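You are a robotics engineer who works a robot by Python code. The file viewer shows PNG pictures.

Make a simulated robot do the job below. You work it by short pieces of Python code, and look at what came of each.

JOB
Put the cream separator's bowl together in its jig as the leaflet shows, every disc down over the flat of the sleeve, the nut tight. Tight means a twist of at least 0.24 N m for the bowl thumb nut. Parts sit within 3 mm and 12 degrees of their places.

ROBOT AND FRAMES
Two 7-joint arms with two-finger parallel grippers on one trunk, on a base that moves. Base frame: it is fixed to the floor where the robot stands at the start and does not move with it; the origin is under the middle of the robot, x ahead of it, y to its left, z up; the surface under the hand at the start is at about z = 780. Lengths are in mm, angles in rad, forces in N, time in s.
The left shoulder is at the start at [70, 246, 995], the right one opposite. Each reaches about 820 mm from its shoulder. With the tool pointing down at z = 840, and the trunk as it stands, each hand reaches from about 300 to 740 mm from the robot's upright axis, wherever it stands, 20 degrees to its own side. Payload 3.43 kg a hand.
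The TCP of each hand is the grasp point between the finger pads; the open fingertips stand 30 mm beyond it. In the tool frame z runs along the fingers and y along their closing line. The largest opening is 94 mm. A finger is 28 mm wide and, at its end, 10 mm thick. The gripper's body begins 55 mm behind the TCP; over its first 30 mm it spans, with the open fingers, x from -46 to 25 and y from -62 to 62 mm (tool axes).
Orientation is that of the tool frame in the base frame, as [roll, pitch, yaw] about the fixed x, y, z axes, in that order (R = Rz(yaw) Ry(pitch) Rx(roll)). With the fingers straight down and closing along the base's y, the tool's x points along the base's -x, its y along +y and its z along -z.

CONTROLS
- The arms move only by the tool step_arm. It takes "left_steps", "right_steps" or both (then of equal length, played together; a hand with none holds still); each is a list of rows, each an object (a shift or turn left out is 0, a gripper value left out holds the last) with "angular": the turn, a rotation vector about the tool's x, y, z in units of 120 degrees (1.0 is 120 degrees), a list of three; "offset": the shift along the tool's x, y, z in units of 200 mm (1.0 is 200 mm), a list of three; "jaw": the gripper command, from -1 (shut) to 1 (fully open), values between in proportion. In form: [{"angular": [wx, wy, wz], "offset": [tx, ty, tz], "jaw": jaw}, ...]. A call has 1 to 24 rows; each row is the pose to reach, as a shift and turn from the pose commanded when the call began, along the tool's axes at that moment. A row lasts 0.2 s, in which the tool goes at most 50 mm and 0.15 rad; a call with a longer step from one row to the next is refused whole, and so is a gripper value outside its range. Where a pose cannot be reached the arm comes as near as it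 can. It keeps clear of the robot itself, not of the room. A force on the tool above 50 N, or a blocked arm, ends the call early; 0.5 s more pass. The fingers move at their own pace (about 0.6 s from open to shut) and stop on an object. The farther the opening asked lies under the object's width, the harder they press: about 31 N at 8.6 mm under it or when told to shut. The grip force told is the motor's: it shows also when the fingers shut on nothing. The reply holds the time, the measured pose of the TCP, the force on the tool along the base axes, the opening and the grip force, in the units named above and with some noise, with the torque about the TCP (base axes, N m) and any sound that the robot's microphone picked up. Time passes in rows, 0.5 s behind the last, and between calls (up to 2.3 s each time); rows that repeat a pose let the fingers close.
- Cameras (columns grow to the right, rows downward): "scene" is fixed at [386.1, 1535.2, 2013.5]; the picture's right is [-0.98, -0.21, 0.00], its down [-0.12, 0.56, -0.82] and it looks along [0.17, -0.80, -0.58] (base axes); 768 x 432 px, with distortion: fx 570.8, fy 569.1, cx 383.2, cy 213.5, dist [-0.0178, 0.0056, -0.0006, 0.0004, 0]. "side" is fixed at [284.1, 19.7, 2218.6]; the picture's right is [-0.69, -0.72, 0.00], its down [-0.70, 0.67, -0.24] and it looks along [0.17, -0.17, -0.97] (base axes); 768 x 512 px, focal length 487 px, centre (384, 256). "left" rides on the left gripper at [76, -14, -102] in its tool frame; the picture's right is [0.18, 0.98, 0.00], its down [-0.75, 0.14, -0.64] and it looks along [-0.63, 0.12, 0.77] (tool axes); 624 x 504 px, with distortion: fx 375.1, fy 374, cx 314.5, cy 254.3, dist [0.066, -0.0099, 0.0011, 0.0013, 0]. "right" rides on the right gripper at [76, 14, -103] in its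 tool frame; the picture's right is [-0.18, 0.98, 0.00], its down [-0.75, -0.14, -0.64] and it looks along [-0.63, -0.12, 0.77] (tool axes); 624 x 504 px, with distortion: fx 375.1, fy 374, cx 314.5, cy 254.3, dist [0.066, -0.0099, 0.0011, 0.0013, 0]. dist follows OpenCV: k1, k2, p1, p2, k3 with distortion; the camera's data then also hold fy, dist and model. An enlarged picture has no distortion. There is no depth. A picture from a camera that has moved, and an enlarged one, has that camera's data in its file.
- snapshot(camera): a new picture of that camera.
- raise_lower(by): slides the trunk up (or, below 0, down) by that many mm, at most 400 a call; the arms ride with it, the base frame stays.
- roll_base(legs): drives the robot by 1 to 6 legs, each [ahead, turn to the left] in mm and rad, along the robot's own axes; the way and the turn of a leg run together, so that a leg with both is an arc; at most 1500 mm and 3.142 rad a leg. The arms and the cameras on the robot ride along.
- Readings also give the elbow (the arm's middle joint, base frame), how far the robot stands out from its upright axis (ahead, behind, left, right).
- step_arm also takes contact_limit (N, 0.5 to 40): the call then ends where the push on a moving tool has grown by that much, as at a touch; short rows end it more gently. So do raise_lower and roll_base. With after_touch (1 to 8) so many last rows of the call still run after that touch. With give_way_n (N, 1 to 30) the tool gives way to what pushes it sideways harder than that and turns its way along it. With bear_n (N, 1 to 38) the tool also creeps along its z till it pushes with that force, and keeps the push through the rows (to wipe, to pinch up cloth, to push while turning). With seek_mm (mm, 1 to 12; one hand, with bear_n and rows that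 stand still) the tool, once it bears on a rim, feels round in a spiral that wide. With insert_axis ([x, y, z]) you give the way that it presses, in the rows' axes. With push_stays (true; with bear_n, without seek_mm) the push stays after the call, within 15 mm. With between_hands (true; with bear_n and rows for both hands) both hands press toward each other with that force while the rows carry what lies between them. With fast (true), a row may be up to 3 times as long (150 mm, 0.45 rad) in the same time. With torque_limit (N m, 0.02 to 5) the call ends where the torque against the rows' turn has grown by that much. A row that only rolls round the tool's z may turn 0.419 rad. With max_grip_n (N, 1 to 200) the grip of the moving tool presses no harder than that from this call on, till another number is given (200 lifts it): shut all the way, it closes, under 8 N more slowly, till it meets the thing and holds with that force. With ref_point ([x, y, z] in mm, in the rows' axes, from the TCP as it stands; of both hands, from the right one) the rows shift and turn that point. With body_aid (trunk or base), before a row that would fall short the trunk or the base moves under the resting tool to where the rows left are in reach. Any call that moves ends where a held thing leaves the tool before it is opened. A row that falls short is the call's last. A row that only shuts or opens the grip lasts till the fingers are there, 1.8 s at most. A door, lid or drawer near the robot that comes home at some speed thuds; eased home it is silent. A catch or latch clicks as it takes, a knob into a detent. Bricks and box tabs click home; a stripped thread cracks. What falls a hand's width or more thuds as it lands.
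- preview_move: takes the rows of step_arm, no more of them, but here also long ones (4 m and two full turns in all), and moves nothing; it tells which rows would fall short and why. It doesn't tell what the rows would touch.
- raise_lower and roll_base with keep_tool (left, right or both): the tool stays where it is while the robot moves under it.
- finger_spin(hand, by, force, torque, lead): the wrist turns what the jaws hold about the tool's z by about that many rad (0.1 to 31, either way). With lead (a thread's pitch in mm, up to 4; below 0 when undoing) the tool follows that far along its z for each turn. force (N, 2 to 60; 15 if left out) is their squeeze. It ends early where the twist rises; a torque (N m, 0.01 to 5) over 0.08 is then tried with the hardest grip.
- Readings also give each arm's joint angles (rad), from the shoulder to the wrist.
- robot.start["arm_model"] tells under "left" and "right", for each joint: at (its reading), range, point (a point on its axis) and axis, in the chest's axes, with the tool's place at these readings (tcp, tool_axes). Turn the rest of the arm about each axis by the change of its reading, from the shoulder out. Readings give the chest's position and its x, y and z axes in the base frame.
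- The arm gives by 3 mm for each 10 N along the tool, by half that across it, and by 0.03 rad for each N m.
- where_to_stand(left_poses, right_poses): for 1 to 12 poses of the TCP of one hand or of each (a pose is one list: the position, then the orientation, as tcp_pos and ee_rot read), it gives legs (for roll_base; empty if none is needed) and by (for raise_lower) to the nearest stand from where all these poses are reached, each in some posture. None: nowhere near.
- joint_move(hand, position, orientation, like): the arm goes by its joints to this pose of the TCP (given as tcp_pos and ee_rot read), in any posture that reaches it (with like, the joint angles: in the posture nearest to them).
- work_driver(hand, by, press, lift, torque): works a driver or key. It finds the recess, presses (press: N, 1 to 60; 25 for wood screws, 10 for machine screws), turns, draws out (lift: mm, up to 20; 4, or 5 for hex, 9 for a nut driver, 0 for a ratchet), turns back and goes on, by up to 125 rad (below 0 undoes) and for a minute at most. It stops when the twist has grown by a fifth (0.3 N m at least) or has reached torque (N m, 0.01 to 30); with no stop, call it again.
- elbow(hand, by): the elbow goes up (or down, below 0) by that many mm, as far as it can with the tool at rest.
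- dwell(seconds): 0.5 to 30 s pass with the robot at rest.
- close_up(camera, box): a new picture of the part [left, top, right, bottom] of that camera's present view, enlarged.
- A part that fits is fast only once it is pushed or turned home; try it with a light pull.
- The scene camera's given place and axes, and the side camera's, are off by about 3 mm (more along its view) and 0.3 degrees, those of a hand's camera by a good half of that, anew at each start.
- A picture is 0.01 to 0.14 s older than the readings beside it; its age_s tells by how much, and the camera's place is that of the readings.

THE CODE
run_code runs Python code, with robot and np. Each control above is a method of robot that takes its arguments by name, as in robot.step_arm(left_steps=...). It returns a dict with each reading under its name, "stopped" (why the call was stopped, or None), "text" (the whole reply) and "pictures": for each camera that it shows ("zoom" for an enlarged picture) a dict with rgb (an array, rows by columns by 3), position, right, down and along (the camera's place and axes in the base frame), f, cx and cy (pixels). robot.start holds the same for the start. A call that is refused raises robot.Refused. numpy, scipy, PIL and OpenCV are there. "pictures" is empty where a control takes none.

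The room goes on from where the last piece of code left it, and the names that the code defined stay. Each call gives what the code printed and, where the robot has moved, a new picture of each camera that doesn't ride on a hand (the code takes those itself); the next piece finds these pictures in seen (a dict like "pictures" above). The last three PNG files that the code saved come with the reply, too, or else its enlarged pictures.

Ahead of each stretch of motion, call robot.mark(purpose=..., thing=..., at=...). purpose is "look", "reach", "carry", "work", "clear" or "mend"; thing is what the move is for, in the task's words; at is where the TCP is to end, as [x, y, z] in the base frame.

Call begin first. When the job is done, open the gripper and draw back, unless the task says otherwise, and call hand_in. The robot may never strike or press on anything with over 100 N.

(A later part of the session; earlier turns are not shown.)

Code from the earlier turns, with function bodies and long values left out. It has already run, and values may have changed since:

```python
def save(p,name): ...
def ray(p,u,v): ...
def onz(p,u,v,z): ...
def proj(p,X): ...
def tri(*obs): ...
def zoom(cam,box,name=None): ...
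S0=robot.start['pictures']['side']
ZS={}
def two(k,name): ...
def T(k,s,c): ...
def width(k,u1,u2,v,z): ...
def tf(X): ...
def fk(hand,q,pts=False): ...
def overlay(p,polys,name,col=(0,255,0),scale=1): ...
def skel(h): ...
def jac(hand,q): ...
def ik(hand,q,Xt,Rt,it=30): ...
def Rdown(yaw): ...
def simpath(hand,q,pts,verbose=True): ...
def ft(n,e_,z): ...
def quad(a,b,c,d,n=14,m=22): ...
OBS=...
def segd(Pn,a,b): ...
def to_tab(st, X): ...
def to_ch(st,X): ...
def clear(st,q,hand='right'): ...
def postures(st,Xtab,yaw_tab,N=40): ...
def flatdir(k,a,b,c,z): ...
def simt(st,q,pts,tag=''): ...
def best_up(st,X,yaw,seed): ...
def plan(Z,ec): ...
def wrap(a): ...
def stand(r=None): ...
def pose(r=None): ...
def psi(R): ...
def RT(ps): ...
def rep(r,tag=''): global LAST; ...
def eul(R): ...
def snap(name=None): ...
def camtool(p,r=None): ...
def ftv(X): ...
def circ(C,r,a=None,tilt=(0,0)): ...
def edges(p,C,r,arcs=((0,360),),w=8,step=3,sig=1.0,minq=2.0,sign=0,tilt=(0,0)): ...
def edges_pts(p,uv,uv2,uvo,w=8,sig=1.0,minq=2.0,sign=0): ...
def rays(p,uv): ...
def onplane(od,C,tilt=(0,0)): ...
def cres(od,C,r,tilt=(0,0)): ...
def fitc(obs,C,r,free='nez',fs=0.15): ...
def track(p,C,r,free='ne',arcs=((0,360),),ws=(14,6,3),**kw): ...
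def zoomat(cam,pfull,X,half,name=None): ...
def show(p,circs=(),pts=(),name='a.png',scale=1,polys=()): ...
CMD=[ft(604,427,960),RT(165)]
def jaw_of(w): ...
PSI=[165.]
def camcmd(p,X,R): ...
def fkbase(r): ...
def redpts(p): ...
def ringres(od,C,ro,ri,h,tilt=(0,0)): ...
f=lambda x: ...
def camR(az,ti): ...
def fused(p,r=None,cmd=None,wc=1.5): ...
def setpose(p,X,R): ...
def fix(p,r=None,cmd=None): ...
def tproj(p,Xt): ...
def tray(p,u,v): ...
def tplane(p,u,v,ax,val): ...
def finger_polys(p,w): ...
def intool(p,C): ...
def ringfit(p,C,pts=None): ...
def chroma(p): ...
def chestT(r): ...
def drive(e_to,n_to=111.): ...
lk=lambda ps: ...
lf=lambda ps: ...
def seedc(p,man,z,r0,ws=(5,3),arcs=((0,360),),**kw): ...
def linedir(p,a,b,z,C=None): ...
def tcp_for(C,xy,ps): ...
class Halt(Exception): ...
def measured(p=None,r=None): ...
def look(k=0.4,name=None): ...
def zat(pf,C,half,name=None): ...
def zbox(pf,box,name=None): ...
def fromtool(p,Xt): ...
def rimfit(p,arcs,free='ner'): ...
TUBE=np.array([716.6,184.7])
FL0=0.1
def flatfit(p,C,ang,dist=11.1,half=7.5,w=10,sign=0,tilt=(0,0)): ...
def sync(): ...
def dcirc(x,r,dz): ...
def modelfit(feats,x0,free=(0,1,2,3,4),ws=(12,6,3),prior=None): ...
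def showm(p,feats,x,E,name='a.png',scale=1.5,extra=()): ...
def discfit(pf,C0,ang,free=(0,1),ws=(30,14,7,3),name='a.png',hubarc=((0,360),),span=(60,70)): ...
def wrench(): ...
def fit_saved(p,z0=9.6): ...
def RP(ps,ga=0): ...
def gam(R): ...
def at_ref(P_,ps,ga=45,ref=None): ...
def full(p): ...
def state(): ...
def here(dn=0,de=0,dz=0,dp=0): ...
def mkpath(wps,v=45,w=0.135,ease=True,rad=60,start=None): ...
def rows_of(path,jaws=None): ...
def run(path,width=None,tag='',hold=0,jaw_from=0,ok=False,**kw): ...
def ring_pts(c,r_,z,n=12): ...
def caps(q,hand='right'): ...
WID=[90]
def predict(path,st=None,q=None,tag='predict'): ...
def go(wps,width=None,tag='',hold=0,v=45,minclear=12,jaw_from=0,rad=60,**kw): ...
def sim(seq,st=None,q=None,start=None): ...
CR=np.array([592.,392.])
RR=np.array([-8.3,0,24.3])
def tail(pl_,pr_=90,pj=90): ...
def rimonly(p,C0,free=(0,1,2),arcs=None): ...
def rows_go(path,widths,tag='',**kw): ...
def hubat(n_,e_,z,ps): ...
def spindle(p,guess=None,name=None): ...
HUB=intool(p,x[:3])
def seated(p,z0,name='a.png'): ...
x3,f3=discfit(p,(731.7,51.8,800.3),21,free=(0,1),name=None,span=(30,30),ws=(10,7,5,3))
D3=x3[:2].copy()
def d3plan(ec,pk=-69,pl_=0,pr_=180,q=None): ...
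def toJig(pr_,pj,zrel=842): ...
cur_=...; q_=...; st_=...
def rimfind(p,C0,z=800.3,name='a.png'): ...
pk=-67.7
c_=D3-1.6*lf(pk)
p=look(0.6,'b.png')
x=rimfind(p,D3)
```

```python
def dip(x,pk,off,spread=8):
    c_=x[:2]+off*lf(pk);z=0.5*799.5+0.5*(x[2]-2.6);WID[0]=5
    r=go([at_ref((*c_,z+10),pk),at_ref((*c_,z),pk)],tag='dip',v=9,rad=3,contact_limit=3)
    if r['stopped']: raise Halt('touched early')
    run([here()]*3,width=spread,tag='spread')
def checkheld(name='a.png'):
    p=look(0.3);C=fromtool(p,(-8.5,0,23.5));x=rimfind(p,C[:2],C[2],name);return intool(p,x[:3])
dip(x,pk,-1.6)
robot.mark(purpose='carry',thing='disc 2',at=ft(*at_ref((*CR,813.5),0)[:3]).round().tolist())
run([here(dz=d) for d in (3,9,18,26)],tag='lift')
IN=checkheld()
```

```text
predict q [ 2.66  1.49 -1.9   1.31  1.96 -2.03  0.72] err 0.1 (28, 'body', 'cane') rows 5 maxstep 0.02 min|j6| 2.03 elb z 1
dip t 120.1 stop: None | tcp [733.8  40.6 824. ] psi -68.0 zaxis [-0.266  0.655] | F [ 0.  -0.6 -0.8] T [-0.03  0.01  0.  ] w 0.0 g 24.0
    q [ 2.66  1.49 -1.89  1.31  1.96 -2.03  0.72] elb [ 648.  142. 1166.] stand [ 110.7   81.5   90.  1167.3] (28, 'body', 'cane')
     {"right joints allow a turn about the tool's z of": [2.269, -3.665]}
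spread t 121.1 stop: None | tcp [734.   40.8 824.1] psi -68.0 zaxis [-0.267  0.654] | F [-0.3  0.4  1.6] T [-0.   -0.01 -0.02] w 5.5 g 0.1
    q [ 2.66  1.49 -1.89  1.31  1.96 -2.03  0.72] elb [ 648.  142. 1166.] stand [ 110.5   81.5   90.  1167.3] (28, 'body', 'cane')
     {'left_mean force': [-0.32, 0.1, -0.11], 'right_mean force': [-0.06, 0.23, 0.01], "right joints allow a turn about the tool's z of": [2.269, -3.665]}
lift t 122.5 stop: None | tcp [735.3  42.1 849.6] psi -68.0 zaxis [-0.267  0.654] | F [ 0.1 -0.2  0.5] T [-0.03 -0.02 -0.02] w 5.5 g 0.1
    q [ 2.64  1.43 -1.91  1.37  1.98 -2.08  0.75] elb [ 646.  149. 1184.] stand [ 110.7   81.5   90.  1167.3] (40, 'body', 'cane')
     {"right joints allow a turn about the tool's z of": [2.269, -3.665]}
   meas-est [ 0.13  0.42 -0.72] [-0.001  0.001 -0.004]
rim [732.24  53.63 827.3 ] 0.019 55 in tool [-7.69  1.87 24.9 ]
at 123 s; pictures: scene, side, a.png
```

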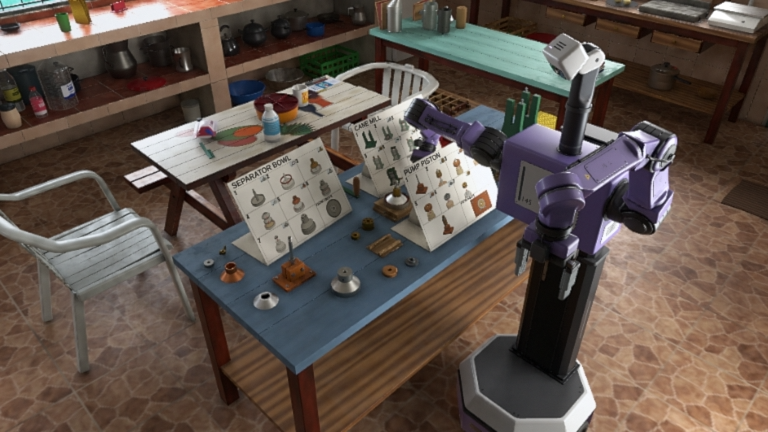

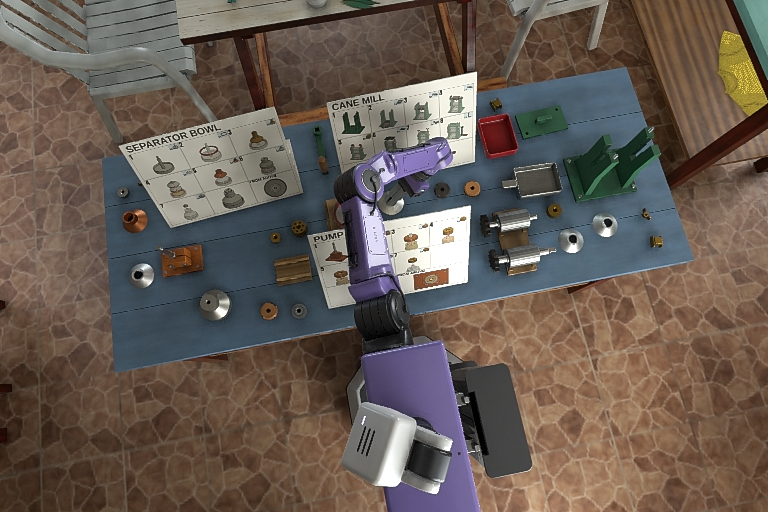

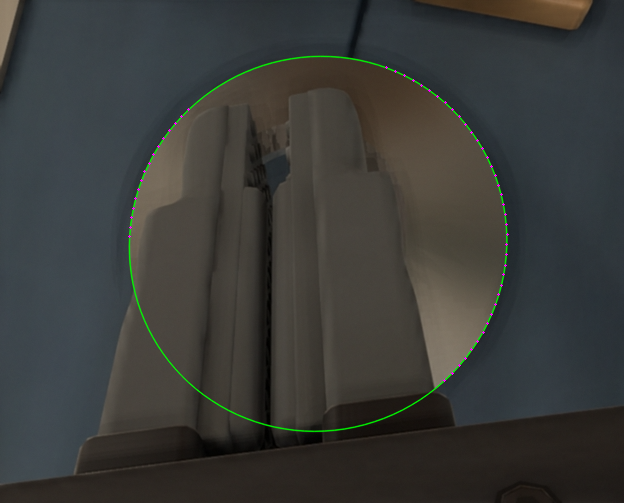

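```python
def setdown(IN,pl_):
    r=go([at_ref((*CR,813.5),pl_,ref=IN)],tag='set',v=3,contact_limit=2.5)
    print('hub z',tf(CMD[0]+CMD[1]@IN)[2])
def hop(thing,pr_,flat):
    robot.mark(purpose='reach',thing=thing,at=ft(*at_ref((*CR,795),pr_,ref=RR)[:3]).round().tolist())
    h=here();top=np.array(at_ref((*CR,829),pr_))
    if abs(pr_-h[3])<5: path=[h,h,h+[0,0,6,0,0],h+[0,0,13,0,0],top,top,top]
    else:
        WID[0]=90;mid=np.array(at_ref((*CR,829),h[3]));seg=mkpath([top],start=mid);predict(seg);path=[h,h,h+[0,0,6,0,0],mid]+list(seg)
    rows_go(path,[0]*5+[90]*(len(path)-5),'hop')
    p=look(0.4);return discfit(p,(*CR,815.3),flat,free=(0,1,2,3,4),span=(0,360))
WID[0]=10
go([at_ref((*D3,952),pk),at_ref((715,330,952),-30),at_ref((*CR,880),0,ref=IN),at_ref((*CR,821),0,ref=IN)],tag='carry',rad=40,v=40)
setdown(IN,0)
x,fa=hop('disc 2',0,90)
```

```text
predict q [ 1.86  0.46 -0.82  1.55  1.63 -1.83  0.48] err 0.0 (44, 'fing', 'spindle') rows 17 maxstep 0.14 min|j6| 1.83 elb z 52
carry t 126.6 stop: None | tcp [605.9 390.6 844.2] psi 0.1 zaxis [-0.706 -0.002] | F [ 0.3  0.4 -0.7] T [ 0.01 -0.    0.04] w 5.5 g 0.2
    q [ 1.84  0.44 -0.84  1.55  1.67 -1.87  0.49] elb [ 496.  398. 1212.] stand [ 109.3   81.7   90.  1164.2] (71, 'fore', 'pump')
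     {"right joints allow a turn about the tool's z of": [2.443, -3.491]}
   predict q [ 1.82  0.45 -0.82  1.54  1.68 -1.86  0.48] err 0.0 (69, 'fore', 'pump') rows 5 maxstep 0.01 min|j6| 1.86 elb z 43
set t 128.1 stop: stopped in row 5 (right hand): the force on the tool changed by as much as was asked; the commanded pose now lies on the row's line, as far along as the tool got | tcp [603.5 390.6 837. ] psi 0.1 zaxis [-0.706 -0.002] | F [ 0.7 -0.6 -0.5] T [ 0.01  0.03 -0.01] w 5.5 g 0.0
    q [ 1.83  0.44 -0.83  1.54  1.67 -1.86  0.48] elb [ 500.  400. 1208.] stand [ 109.3   81.7   90.  1164.2] (70, 'fore', 'pump')
     {"right joints allow a turn about the tool's z of": [2.443, -3.491], 'stopped in row 5 (right hand)': "the force on the tool changed by as much as was asked; the commanded pose now lies on the row's line, as far along as the tool got"}
hub z 814.5019940026435
hop t 130.5 stop: None | tcp [602.6 390.8 855.9] psi 0.1 zaxis [-0.704 -0.002] | F [ 0.6 -0.2 -0.9] T [0.03 0.02 0.01] w 90.1 g 0.1
    q [ 1.88  0.43 -0.85  1.57  1.66 -1.87  0.5 ] elb [ 496.  397. 1225.] stand [ 109.5   81.7   90.  1164.2] (74, 'fore', 'pump')
     {'left_mean force': [0.14, -0.03, 0.05], 'right_mean force': [0.19, -0.09, -0.27], "right joints allow a turn about the tool's z of": [2.443, -3.491]}
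   meas-est [-0.51 -0.6   0.86] [-0.002 -0.003  0.002]
disc [592.069 391.797 814.799  -0.006   0.   ] res 0.027 flat [90.38 10.93  0.  ] in tool [-20.42   0.05  36.12]
at 131 s; pictures: scene, side, a.png
```

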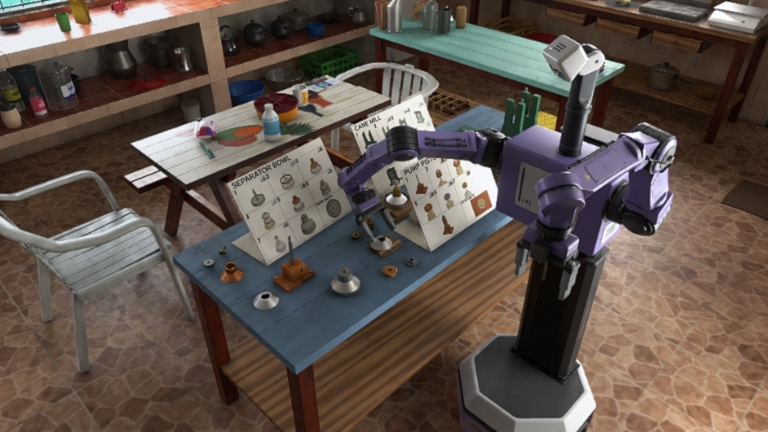

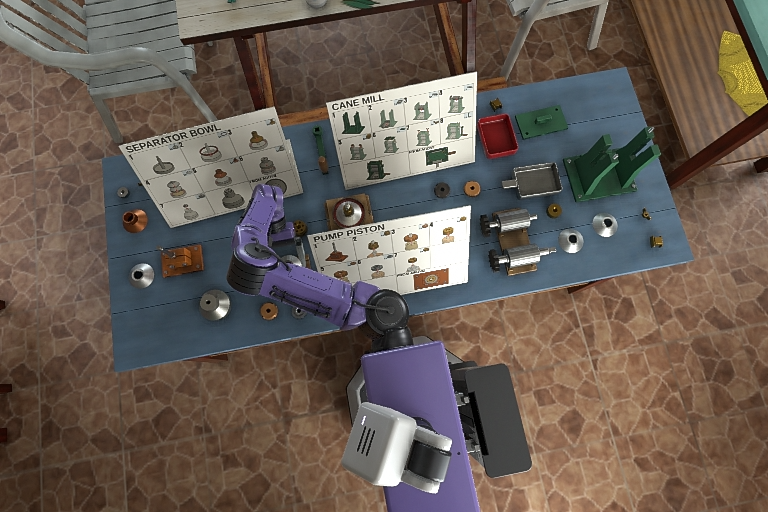

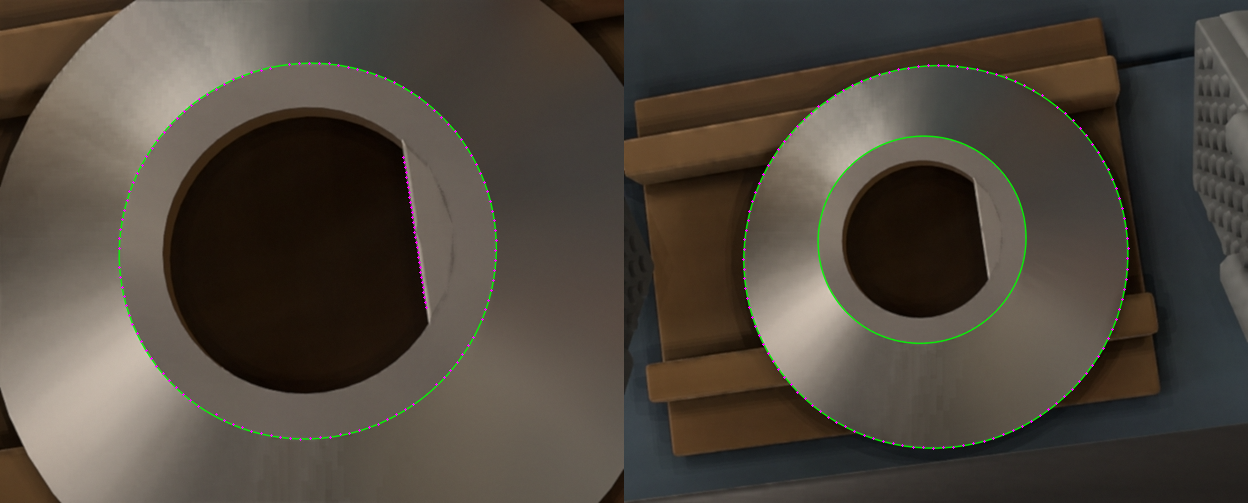

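```python
HUB0=np.array([6.2,0.14,10.4])
def rimgrip_and_carry(x,fa,thing,via=None):
    global HUB
    pr_=PSI[0];WID[0]=90
    go([at_ref((x[0],x[1],x[2]-20.2),pr_,ref=RR)],tag='down',v=22)
    pj=pr_+FL0-fa;pj=pj-360*round((pj-pr_)/360);HUB=HUB0.copy()
    robot.mark(purpose='carry',thing=thing,at=ft(*hubat(*TUBE,862,pj)[:3]).round().tolist())
    r=run([here()]*3,width=70,tag='grip');assert 75.5<r['right_width']<78.5
    WID[0]=77;pm=pr_+(pj-pr_)*(0.5 if via is None else via)
    go([hubat(x[0],x[1],870,pr_),hubat(640,392,925,pr_+(pm-pr_)*0.3),hubat(715,330,942,pm),hubat(*TUBE,942,pj),hubat(*TUBE,891,pj)],tag='to jig',rad=30,v=38)
def align():
    global HUB
    p=look(0.5);x,fa=discfit(p,fromtool(p,HUB),0,free=(0,1,2,3,4),span=(50,70),name=None);HUB=intool(p,x[:3])
    Cs=spindle(p);zt=zat(p,(*TUBE,888),22);c=psi(p['tool'][1])
    Ct,rt,res,ut=track(zt,(Cs[0]-0.4,Cs[1]-0.3,875.6),13.6,'ne',arcs=((c+100,c+195),),ws=(12,6,3),sign=0);print('tube',Ct,res,len(ut))
    show(zt,[(Ct,13.6),(Cs,3.94),(x[:3],18.69,x[3:])],[ut],'a.png',scale=1.5,polys=[np.array([ft(*(x[:2]+11*lk(fa)+s*lf(fa)),x[2]) for s in(-9,9)]),np.array([ft(*(Ct[:2]+10.55*lk(FL0)+s*lf(FL0)),875.6) for s in(-8,8)])])
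    return x,fa,Cs,Ct
FL0=0.4
rimgrip_and_carry(x,fa,'disc 2')
x,fa,Cs,Ct=align()
```

```text
predict q [ 1.77  0.47 -0.78  1.5   1.67 -1.83  0.47] err 0.0 (68, 'fore', 'pump') rows 4 maxstep 0.04 min|j6| 1.83 elb z 30
down t 131.7 stop: None | tcp [604.6 391.9 819.6] psi 0.2 zaxis [-0.707 -0.003] | F [ 0.4 -0.2  0.5] T [0.01 0.03 0.03] w 90.1 g 0.1
    q [ 1.77  0.46 -0.78  1.5   1.68 -1.83  0.47] elb [ 506.  400. 1197.] stand [ 110.6   81.1   90.  1164.2] (68, 'fore', 'pump')
     {"right joints allow a turn about the tool's z of": [2.443, -3.491]}
grip t 132.7 stop: None | tcp [604.8 392.1 819.3] psi 0.0 zaxis [-0.706  0.   ] | F [ 0.1 -0.8  0.2] T [-0.01 -0.02  0.03] w 77.1 g 24.4
    q [ 1.77  0.47 -0.78  1.49  1.68 -1.83  0.48] elb [ 505.  400. 1194.] stand [ 110.5   81.    90.  1164.2] (68, 'fore', 'pump')
     {'left_mean force': [0.04, -0.03, -0.25], 'right_mean force': [0.03, 0.25, 0.22], "right joints allow a turn about the tool's z of": [2.443, -3.491]}
   predict q [ 2.41  0.96 -1.55  1.95  2.13 -1.81  0.8 ] err 0.0 (28, 'fing2', 'spindle') rows 16 maxstep 0.1 min|j6| 1.81 elb z 106
to jig t 136.4 stop: None | tcp [715.5 171.5 894.9] psi -89.7 zaxis [0.   0.71] | F [ 0.5  0.5 -0.4] T [-0.03  0.01  0.02] w 77.1 g 24.8
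    q [ 2.41  0.96 -1.56  1.95  2.14 -1.83  0.81] elb [ 609.  245. 1269.] stand [ 109.4   81.5   90.  1162.8] (27, 'fing2', 'spindle')
     {"right joints allow a turn about the tool's z of": [2.269, -4.189]}
   meas-est [-0.64 -1.09  0.98] [ 0.002 -0.004  0.001]
disc [716.105 183.867 891.506   0.009   0.01 ] res 0.02 flat [ 0.46 10.98  0.  ] in tool [ 5.99 -0.04 10.2 ]
spindle [717.48 186.99 906.4 ] 3.93 0.018 79
tube [717.178 186.801 875.6  ] 0.032 20
at 136 s; pictures: scene, side, a.png
```

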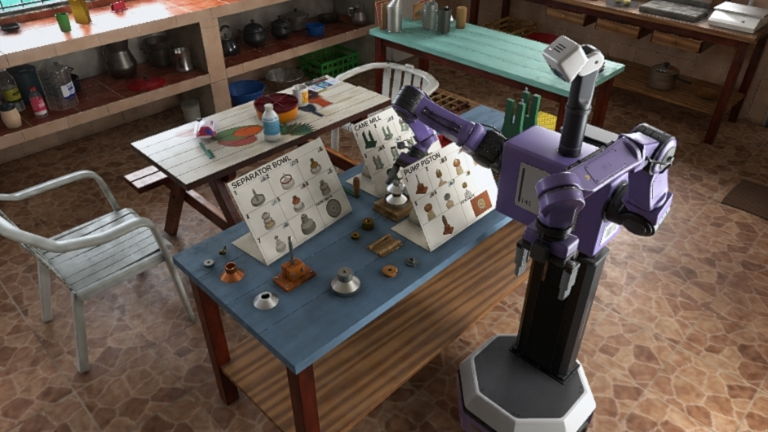

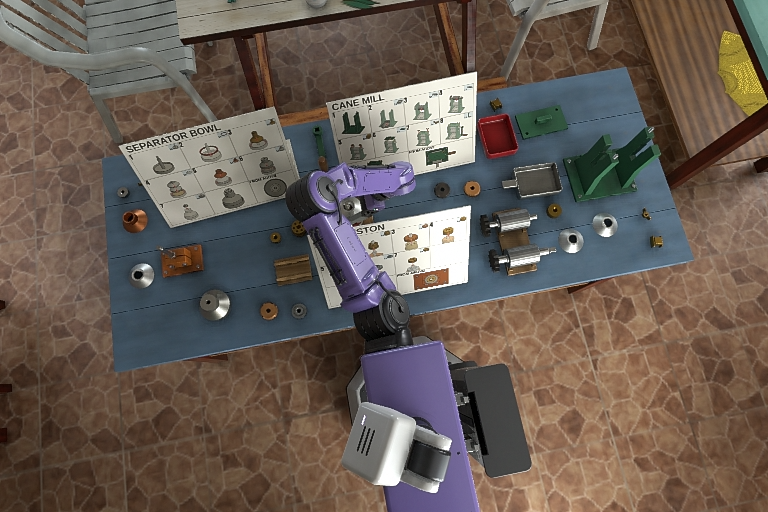

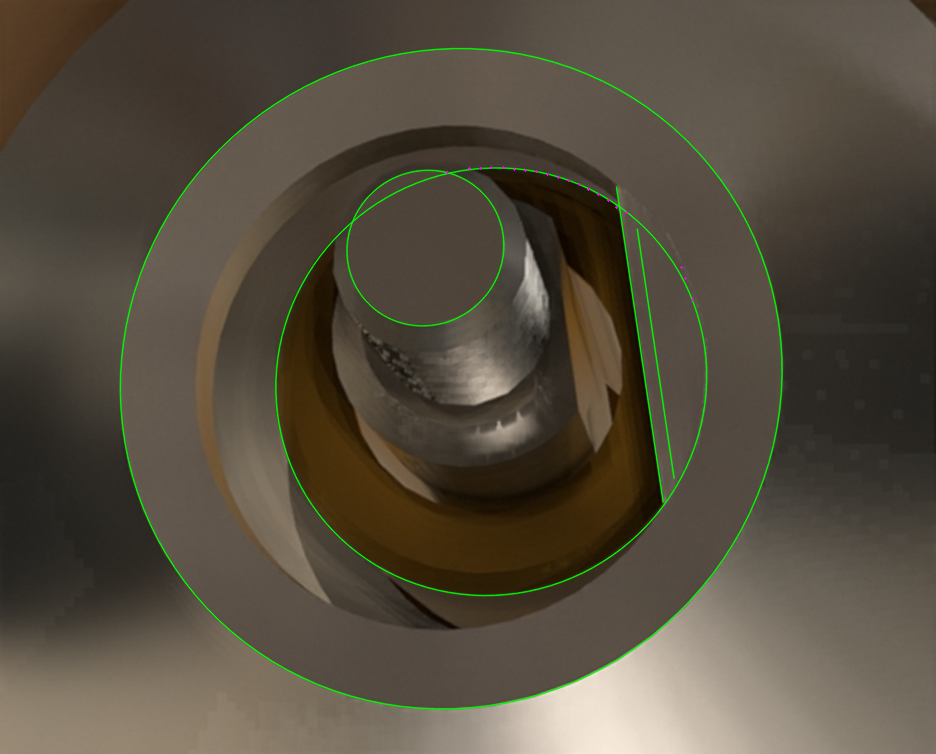

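```python
def slide(x,fa,Ct,zrel):
    ps=PSI[0]+(FL0-fa);tg=Ct[:2]+[0.1,0];WID[0]=77
    r=go([hubat(*tg,886,ps),hubat(*tg,zrel,ps)],tag='slide',v=5,rad=1.5,contact_limit=4)
    if r['stopped']: raise Halt('touched')
def letgo(thing,z0):
    robot.mark(purpose='clear',thing=thing,at=(CMD[0]+[0,0,85]).round().tolist())
    run([here()]*2,width=92,tag='let go')
    p=look(0.3);return seated(p,z0)
slide(x,fa,Ct,860)
xs=letgo('disc 2',849.3)
```

```text
predict q [ 2.38  1.03 -1.48  1.9   2.14 -1.75  0.75] err 0.0 (28, 'fing', 'spindle') rows 9 maxstep 0.01 min|j6| 1.75 elb z 88
slide t 138.5 stop: None | tcp [717.9 174.5 863.6] psi -90.2 zaxis [-0.002  0.706] | F [ 0.4  0.4 -0.4] T [ 0.01 -0.02 -0.01] w 77.1 g 24.6
    q [ 2.39  1.03 -1.48  1.9   2.13 -1.75  0.75] elb [ 618.  239. 1250.] stand [ 109.4   81.4   90.  1162.8] (32, 'fing', 'spindle')
     {"right joints allow a turn about the tool's z of": [2.269, -4.189]}
let go t 139.3 stop: None | tcp [717.2 174.7 863.3] psi -90.2 zaxis [-0.002  0.706] | F [-0.3  0.3  0.1] T [ 0.   -0.02 -0.01] w 91.9 g 0.1
    q [ 2.39  1.03 -1.48  1.9   2.13 -1.74  0.75] elb [ 618.  239. 1250.] stand [ 109.4   81.4   90.  1162.8] (31, 'body', 'spindle')
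     {'left_mean force': [0.3, -0.17, 0.17], 'right_mean force': [0.22, -0.26, -0.04], "right joints allow a turn about the tool's z of": [2.269, -4.189]}
   meas-est [-0.02 -0.62  0.12] [ 0.001  0.004 -0.001]
spindle [716.52 185.49 906.4 ] 3.95 0.04 29
seated [717.401 186.19  849.521   0.006   0.002] 0.02
at 139 s; pictures: scene, side, a.png
```

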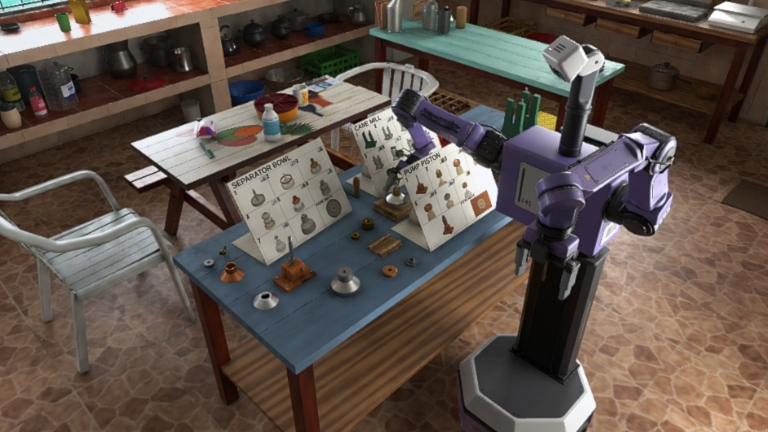

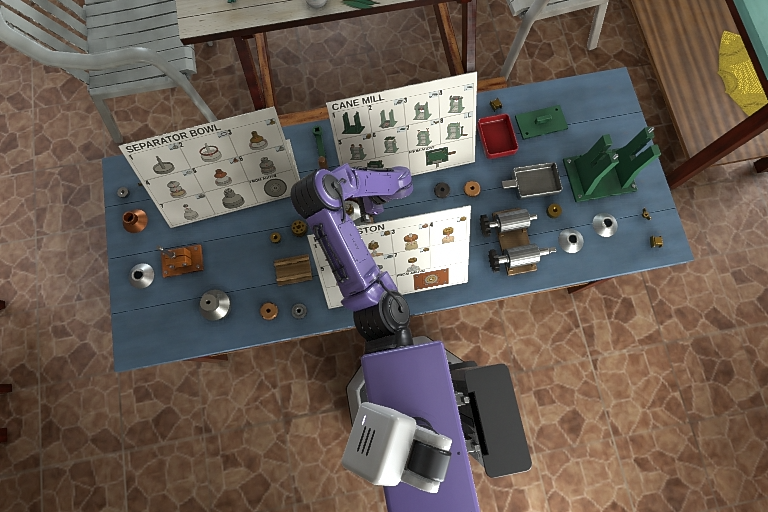

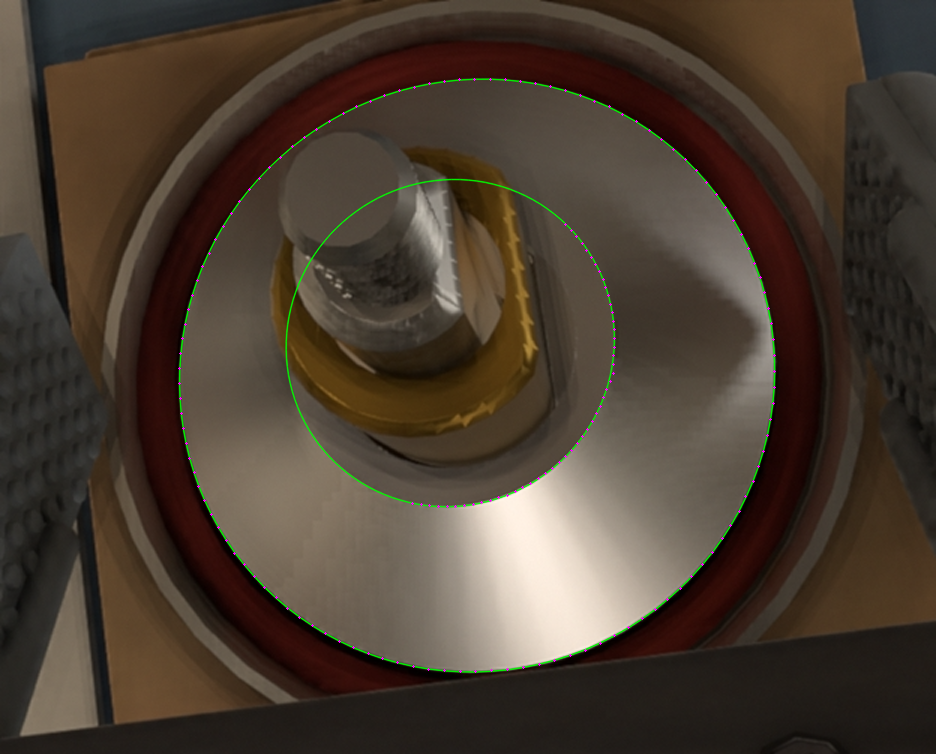

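```python
for k,uv,z,true in (('d2',(364,255),800.3,(681.9,511)),('d3',(374,229),800.3,(732.2,52)),('sleeve',(290,237),837.6,(493.8,758.7)),('base',(356,188),906.4,(717,185.5)),('d1',(338,252),800.3,0),('d4',(411,243),800.3,0),('d5',(417,230),800.3,0),('top',(321,223),819,0),('hood',(316,236),852,0),('nut',(379,256),791,0)):
    print(k,tf(onz(ZS[k],*uv,z)).round(1),true)
sR=zoom('side',[470,190,640,303],'a.png');cR=zoom('scene',[490,110,610,200],'b.png')
```

```text
d2 [681.4 509.4 800.3] (681.9, 511)
d3 [730.1  51.8 800.3] (732.2, 52)
sleeve [491.2 756.3 837.6] (493.8, 758.7)
base [715.2 185.6 906.4] (717, 185.5)
d1 [653.9 832.9 800.3] 0
d4 [ 515.  -467.4  800.3] 0
d5 [ 544.2 -585.1  800.3] 0
top [831.6 839.7 819. ] 0
hood [520.9 620.2 852. ] 0
nut [930.2 866.  791. ] 0
at 139 s; pictures: a.png, b.png
```

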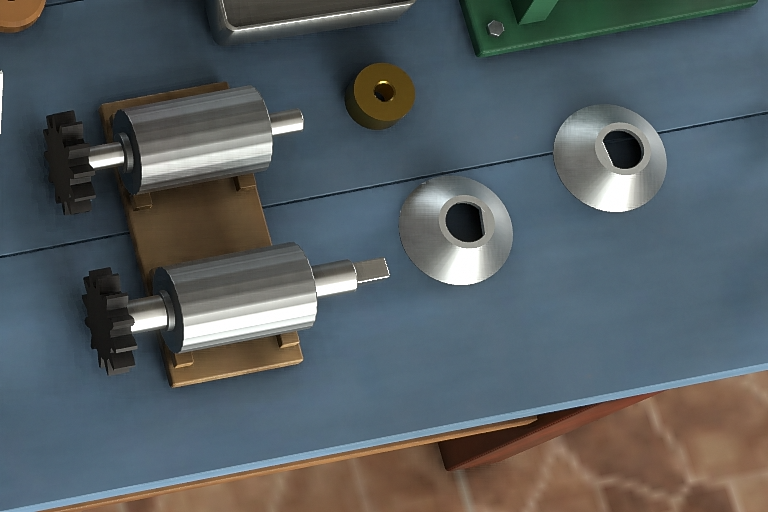

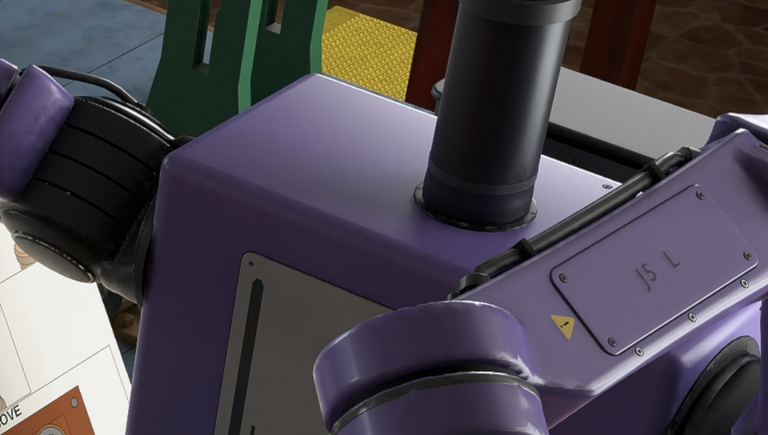

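```python
for nme,uv,z in (('shaft end',(388,268),830),('roller end',(315,285),830),('roller start',(165,310),830),('gear',(108,320),830),('far shaft',(303,120),830),('bush',(384,92),805),('leg foot',(447,470),0),('mill corner',(478,55),790)): print(nme,tf(onz(sR,*uv,z)).round())
print('teal leg',tf(onz(S0,672,188,0)).round())
OBS['roller']=np.array([[n_,e_,z] for n_,z in((475,830),(495,858),(515,830),(600,858),(620,840)) for e_ in np.linspace(-350,-200,7)]+[[495,e_,836] for e_ in(-405,-385,-365)],float)
OBS['mill']=np.vstack([np.array([[n_,e_,z] for z in np.linspace(790,1030,12) for n_ in np.linspace(636+30*min(1,(z-790)/130),760,5)]) for e_ in (-532,-560,-655,-685)])
D4=np.array([516.5,-467.]);D5=np.array([545.5,-584.5]);D1=np.array([656.,835.]);TOP=np.array([833.5,842.]);HOOD=np.array([523.,622.]);NUT=np.array([932.,868.5])
HI=1100
def trip(Dk,pk,ec,pl_,pj,st0=None,q=None,cur=None,nhi=600):
    st0=st0 or stand();c=state() if cur is None else cur;WID[0]=20;de=st0[1]-ec
    return sim([('out',[at_ref((*TUBE,960),c[3]),at_ref((690,(185+Dk[1]+de)/2,HI-20),(c[3]+pk)/2),at_ref((nhi,Dk[1]+de,HI),pk)]),('drive',ec),
      ('hover',[at_ref((*Dk,950),pk),at_ref((*Dk,828),pk)]),('in',[at_ref((*Dk,799),pk)]),
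      ('up',[at_ref((*Dk,950),pk),at_ref((CR[0],CR[1]-(80-ec),HI),pl_)]),('drive',80),
      ('place',[at_ref((*CR,815),pl_)]),('regrasp',[at_ref((*CR,796),pl_,ref=RR)]),('jig',toJig(pl_,pj,845))],st0,q,cur)
for ec in (-720,-780): print(ec);o4=trip(D4,-75,ec,0,23)
for pk,ec,pl_,pj in ((72,-680,0,-24),(119,-800,60,23),(96,-760,60,0)): print(pk,ec);trip(D5,pk,ec,pl_,pj,*o4)
```

```text
shaft end [ 488. -395.  830.]
roller end [ 486. -345.  830.]
roller start [ 489. -245.  830.]
gear [ 489. -207.  830.]
far shaft [ 597. -367.  830.]
bush [ 613. -436.  805.]
leg foot [ 428. -734.    0.]
mill corner [ 630. -513.  790.]
teal leg [  834. -1371.     0.]
-720
   out q [ 2.48 -0.08 -1.66  2.34  1.98 -2.08  1.39] err 0.0 (0, 'fing', 'spindle') rows 10 maxstep 0.15 min|j6| 1.79 elb z 232
   hover q [ 2.72  0.82 -1.14  2.46  2.05 -1.05  0.01] err 25.4 (14, 'body', 'mill') rows 9 maxstep 0.27 min|j6| 1.05 elb z 157
   in q [ 2.68  0.95 -1.09  2.39  2.09 -1.03 -0.07] err 0.0 (39, 'body', 'mill') rows 1 maxstep 0.12 min|j6| 1.03 elb z 126
   up q [ 2.93  0.4  -0.94  1.68  1.07 -2.09  1.22] err 19.8 (27, 'wrist', 'mill') rows 14 maxstep 0.27 min|j6| 1.0 elb z 248
   place q [ 2.27  0.85 -0.6   1.54  0.86 -1.44  0.65] err 0.0 (43, 'body', 'pump') rows 8 maxstep 0.13 min|j6| 1.44 elb z 97
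   regrasp q [ 2.19  0.88 -0.53  1.5   0.85 -1.41  0.64] err 0.0 (58, 'fore', 'pump') rows 1 maxstep 0.08 min|j6| 1.41 elb z 79
   jig q [ 2.49  1.07 -1.06  1.33  0.54 -1.7   0.27] err 0.0 (1, 'fing2', 'spindle') rows 11 maxstep 0.16 min|j6| 1.44 elb z 85
-780
   out q [ 2.48 -0.16 -1.5   2.29  2.04 -1.96  1.48] err 0.0 (0, 'fing', 'spindle') rows 11 maxstep 0.14 min|j6| 1.79 elb z 227
   hover q [ 2.15  0.37 -0.75  2.4   2.54 -1.52  0.49] err 11.9 (29, 'body', 'mill') rows 9 maxstep 0.19 min|j6| 1.52 elb z 125
   in q [ 2.06  0.44 -0.67  2.33  2.58 -1.52  0.44] err 0.0 (39, 'body', 'mill') rows 1 maxstep 0.09 min|j6| 1.52 elb z 98
   up q [ 2.63  0.23 -1.1   1.68  1.46 -2.31  1.1 ] err 6.5 (34, 'body', 'mill') rows 14 maxstep 0.18 min|j6| 1.47 elb z 235
   place q [ 1.92  0.51 -0.78  1.54  1.52 -1.76  0.49] err 0.0 (43, 'body', 'pump') rows 8 maxstep 0.14 min|j6| 1.76 elb z 63
   regrasp q [ 1.85  0.53 -0.73  1.5   1.53 -1.74  0.48] err 0.0 (65, 'fore', 'pump') rows 1 maxstep 0.06 min|j6| 1.74 elb z 46
   jig q [ 1.85  0.84 -1.03  1.33  1.19 -1.86 -0.01] err 0.0 (1, 'fing2', 'spindle') rows 11 maxstep 0.13 min|j6| 1.76 elb z 33
72 -680
   out q [ 2.12 -0.21 -1.56  2.17  0.78 -1.7  -0.92] err 0.0 (0, 'fing2', 'spindle') rows 11 maxstep 0.15 min|j6| 1.7 elb z 150
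   hover q [ 1.75 -0.07 -0.88  2.21  1.17 -1.11 -0.94] err 0.0 (14, 'body', 'mill') rows 8 maxstep 0.12 min|j6| 1.11 elb z 33
   in q [ 1.69 -0.03 -0.82  2.15  1.19 -1.07 -0.93] err 0.0 (7, 'body', 'mill') rows 1 maxstep 0.06 min|j6| 1.07 elb z 14
   up q [ 2.53  0.18 -1.17  1.68  1.61 -2.41  1.09] err 0.0 (11, 'body', 'mill') rows 14 maxstep 0.24 min|j6| 1.1 elb z 223
   place q [ 1.8   0.41 -0.86  1.54  1.75 -1.91  0.5 ] err 0.0 (43, 'body', 'pump') rows 8 maxstep 0.14 min|j6| 1.91 elb z 39
   regrasp q [ 1.74  0.43 -0.82  1.5   1.76 -1.89  0.49] err 0.0 (68, 'fore', 'pump') rows 1 maxstep 0.06 min|j6| 1.89 elb z 23
   jig q [ 1.97  1.04 -1.17  1.38  1.67 -2.06  0.51] err 0.0 (1, 'fing2', 'spindle') rows 11 maxstep 0.11 min|j6| 1.92 elb z 38
119 -800
   out q [ 2.72 -0.4  -0.85  2.2   0.19 -1.37 -0.84] err 0.0 (0, 'fing', 'spindle') rows 16 maxstep 0.3 min|j6| 1.37 elb z 244
   hover q [ 2.06 -0.24 -0.5   2.17  0.27 -0.71 -0.64] err 0.0 (64, 'fing', 'mill') rows 8 maxstep 0.14 min|j6| 0.71 elb z 112
   in q [ 1.97 -0.22 -0.48  2.11  0.27 -0.67 -0.62] err 0.0 (63, 'tool', 'roller') rows 1 maxstep 0.09 min|j6| 0.67 elb z 87
   up q [ 2.42  0.05 -0.94  1.54  1.07 -2.35  0.35] err 0.0 (62, 'body', 'mill') rows 12 maxstep 0.2 min|j6| 0.71 elb z 205
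   place q [ 1.82  0.24 -0.69  1.4   0.99 -1.68  0.03] err 0.0 (74, 'fing', 'pump') rows 8 maxstep 0.14 min|j6| 1.68 elb z 47
   regrasp q [ 1.76  0.26 -0.66  1.35  1.   -1.66  0.03] err 0.0 (95, 'body', 'hood') rows 1 maxstep 0.06 min|j6| 1.66 elb z 30
   jig q [ 1.97  0.89 -1.01  1.33  1.04 -1.8   0.03] err 0.0 (1, 'fing2', 'spindle') rows 12 maxstep 0.13 min|j6| 1.69 elb z 49
96 -760
   out q [ 2.4  -0.4  -1.2   2.14  0.54 -1.57 -0.85] err 0.0 (0, 'fing2', 'spindle') rows 14 maxstep 0.15 min|j6| 1.57 elb z 198
   hover q [ 1.94 -0.2  -0.68  2.15  0.73 -0.92 -0.76] err 0.0 (42, 'body', 'mill') rows 8 maxstep 0.11 min|j6| 0.92 elb z 84
   in q [ 1.86 -0.16 -0.64  2.09  0.75 -0.88 -0.75] err 0.0 (36, 'body', 'mill') rows 1 maxstep 0.08 min|j6| 0.88 elb z 61
   up q [ 2.34 -0.   -1.03  1.54  1.17 -2.39  0.29] err 0.0 (41, 'body', 'mill') rows 10 maxstep 0.24 min|j6| 0.91 elb z 191
   place q [ 1.75  0.17 -0.78  1.4   1.15 -1.75 -0.02] err 0.0 (74, 'fing', 'pump') rows 8 maxstep 0.14 min|j6| 1.75 elb z 30
   regrasp q [ 1.7   0.19 -0.76  1.35  1.16 -1.72 -0.02] err 0.0 (95, 'body', 'hood') rows 1 maxstep 0.05 min|j6| 1.72 elb z 14
   jig q [ 1.99  0.99 -1.08  1.3   1.33 -1.96  0.29] err 0.0 (-3, 'wrist', 'cane') rows 15 maxstep 0.1 min|j6| 1.75 elb z 43
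at 139 s; pictures: none, as the robot has not moved
```

```python
def go(wps,width=None,tag='',hold=0,v=45,minclear=12,jaw_from=0,rad=60,**kw):
    path=mkpath(wps,v=v,rad=rad);q,er,cl=predict(path)
    assert er<1 and cl[0]>=minclear,'not clear'
    if len(path)>5:
        sub=path[:24] if len(path)<=24 else path[np.linspace(0,len(path)-1,24).round().astype(int)]
        if abs(sub[-1][3]-PSI[0])<175:
            t=robot.preview_move(right_steps=rows_of(sub))['text']
            if 'fall short' in t and 'would fall short' in t: raise Halt(t)
    return run(path,width,tag,hold,jaw_from,**kw)
ec=-835;pk=-75;de=stand()[1]-ec
robot.mark(purpose='reach',thing='disc 3',at=ft(*at_ref((*D4,799.5),pk)[:3]).round().tolist())
WID[0]=90
go([at_ref((*TUBE,960),-90),at_ref((690,(185+D4[1]+de)/2,HI-20),-82),at_ref((590,D4[1]+de,HI),pk)],width=0,jaw_from=4,tag='up')
drive(ec)
WID[0]=5;path=mkpath([at_ref((*D4,960),pk),at_ref((*D4,828),pk)]);predict(path);print(robot.preview_move(right_steps=rows_of(path))['text'])
```

```text
predict q [ 2.46 -0.23 -1.37  2.24  2.09 -1.85  1.56] err 0.0 (29, 'body', 'pump') rows 12 maxstep 0.14 min|j6| 1.79 elb z 221
up t 142.2 stop: None | tcp [ 594.4  440.2 1125.9] psi -75.1 zaxis [-0.175  0.68 ] | F [0.7 0.2 0.5] T [-0.    0.02 -0.02] w 0.0 g 24.5
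    q [ 2.46 -0.24 -1.36  2.24  2.09 -1.84  1.55] elb [ 316.  334. 1385.] stand [ 109.5   82.5   90.  1163.7] (109, 'tool', 'pump')
     {"right joints allow a turn about the tool's z of": [1.571, -5.061]}
drive t 147.2 stop: None | tcp [ 593.  -478.7 1125.4] psi -75.2 zaxis [-0.177  0.68 ] | F [-0.1  0.9  0. ] T [-0.02  0.02  0.02] w 0.0 g 24.3
    q [ 2.47 -0.24 -1.36  2.24  2.09 -1.84  1.55] elb [ 317. -580. 1387.] stand [ 108.3 -834.1   89.9 1164.1] (102, 'fing2', 'mill')
   predict q [ 1.96  0.03 -0.72  2.31  2.78 -1.68  0.86] err 0.0 (42, 'body', 'mill') rows 8 maxstep 0.13 min|j6| 1.68 elb z 88
every row is in reach
at 147 s; pictures: scene, side
```

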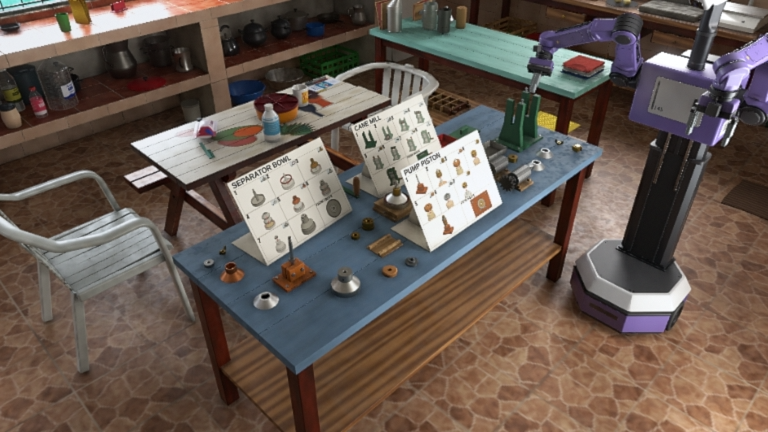

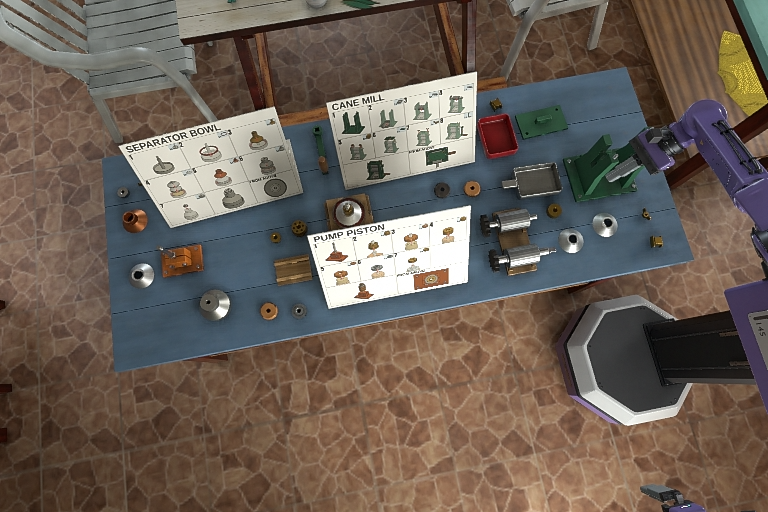

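```python
p=look(0.7,'b.png')
x,f4=discfit(p,(*D4,800.3),-98,free=(0,1),span=(0,360),ws=(20,10,5,3),name='c.png')
D4=x[:2].copy();pk=f4+25
go([at_ref((*D4,960),pk),at_ref((*D4,828),pk)],tag='hover')
p=look(0.5);x=rimfind(p,D4)
```

```text
meas-est [ 0.3  -0.3  -0.29] [-0.007 -0.    -0.003]
disc [ 513.624 -467.443  800.3      0.       0.   ] res 0.104 flat [-98.   11.1   nan] in tool [-206.52  -74.37  252.36]
   predict q [ 1.95  0.04 -0.73  2.3   2.76 -1.69  0.85] err 0.0 (43, 'body', 'mill') rows 9 maxstep 0.11 min|j6| 1.69 elb z 88
hover t 149.4 stop: None | tcp [ 516.4 -478.3  852.6] psi -73.1 zaxis [-0.203  0.678] | F [ 0.2 -0.3 -0.6] T [0.03 0.02 0.04] w 0.0 g 24.2
    q [ 2.09  0.19 -0.68  2.3   2.61 -1.5   0.66] elb [ 428. -509. 1284.] stand [ 109.4 -835.9   89.9 1165.2] (46, 'body', 'mill')
     {"right joints allow a turn about the tool's z of": [3.142, -3.84]}
   meas-est [ 0.05 -0.88 -0.55] [ 0.001 -0.002 -0.003]
rim [ 517.14 -465.73  801.18] 0.036 37 in tool [-28.05   3.91  45.5 ]
at 149 s; pictures: scene, side, b.png, c.png, a.png
```

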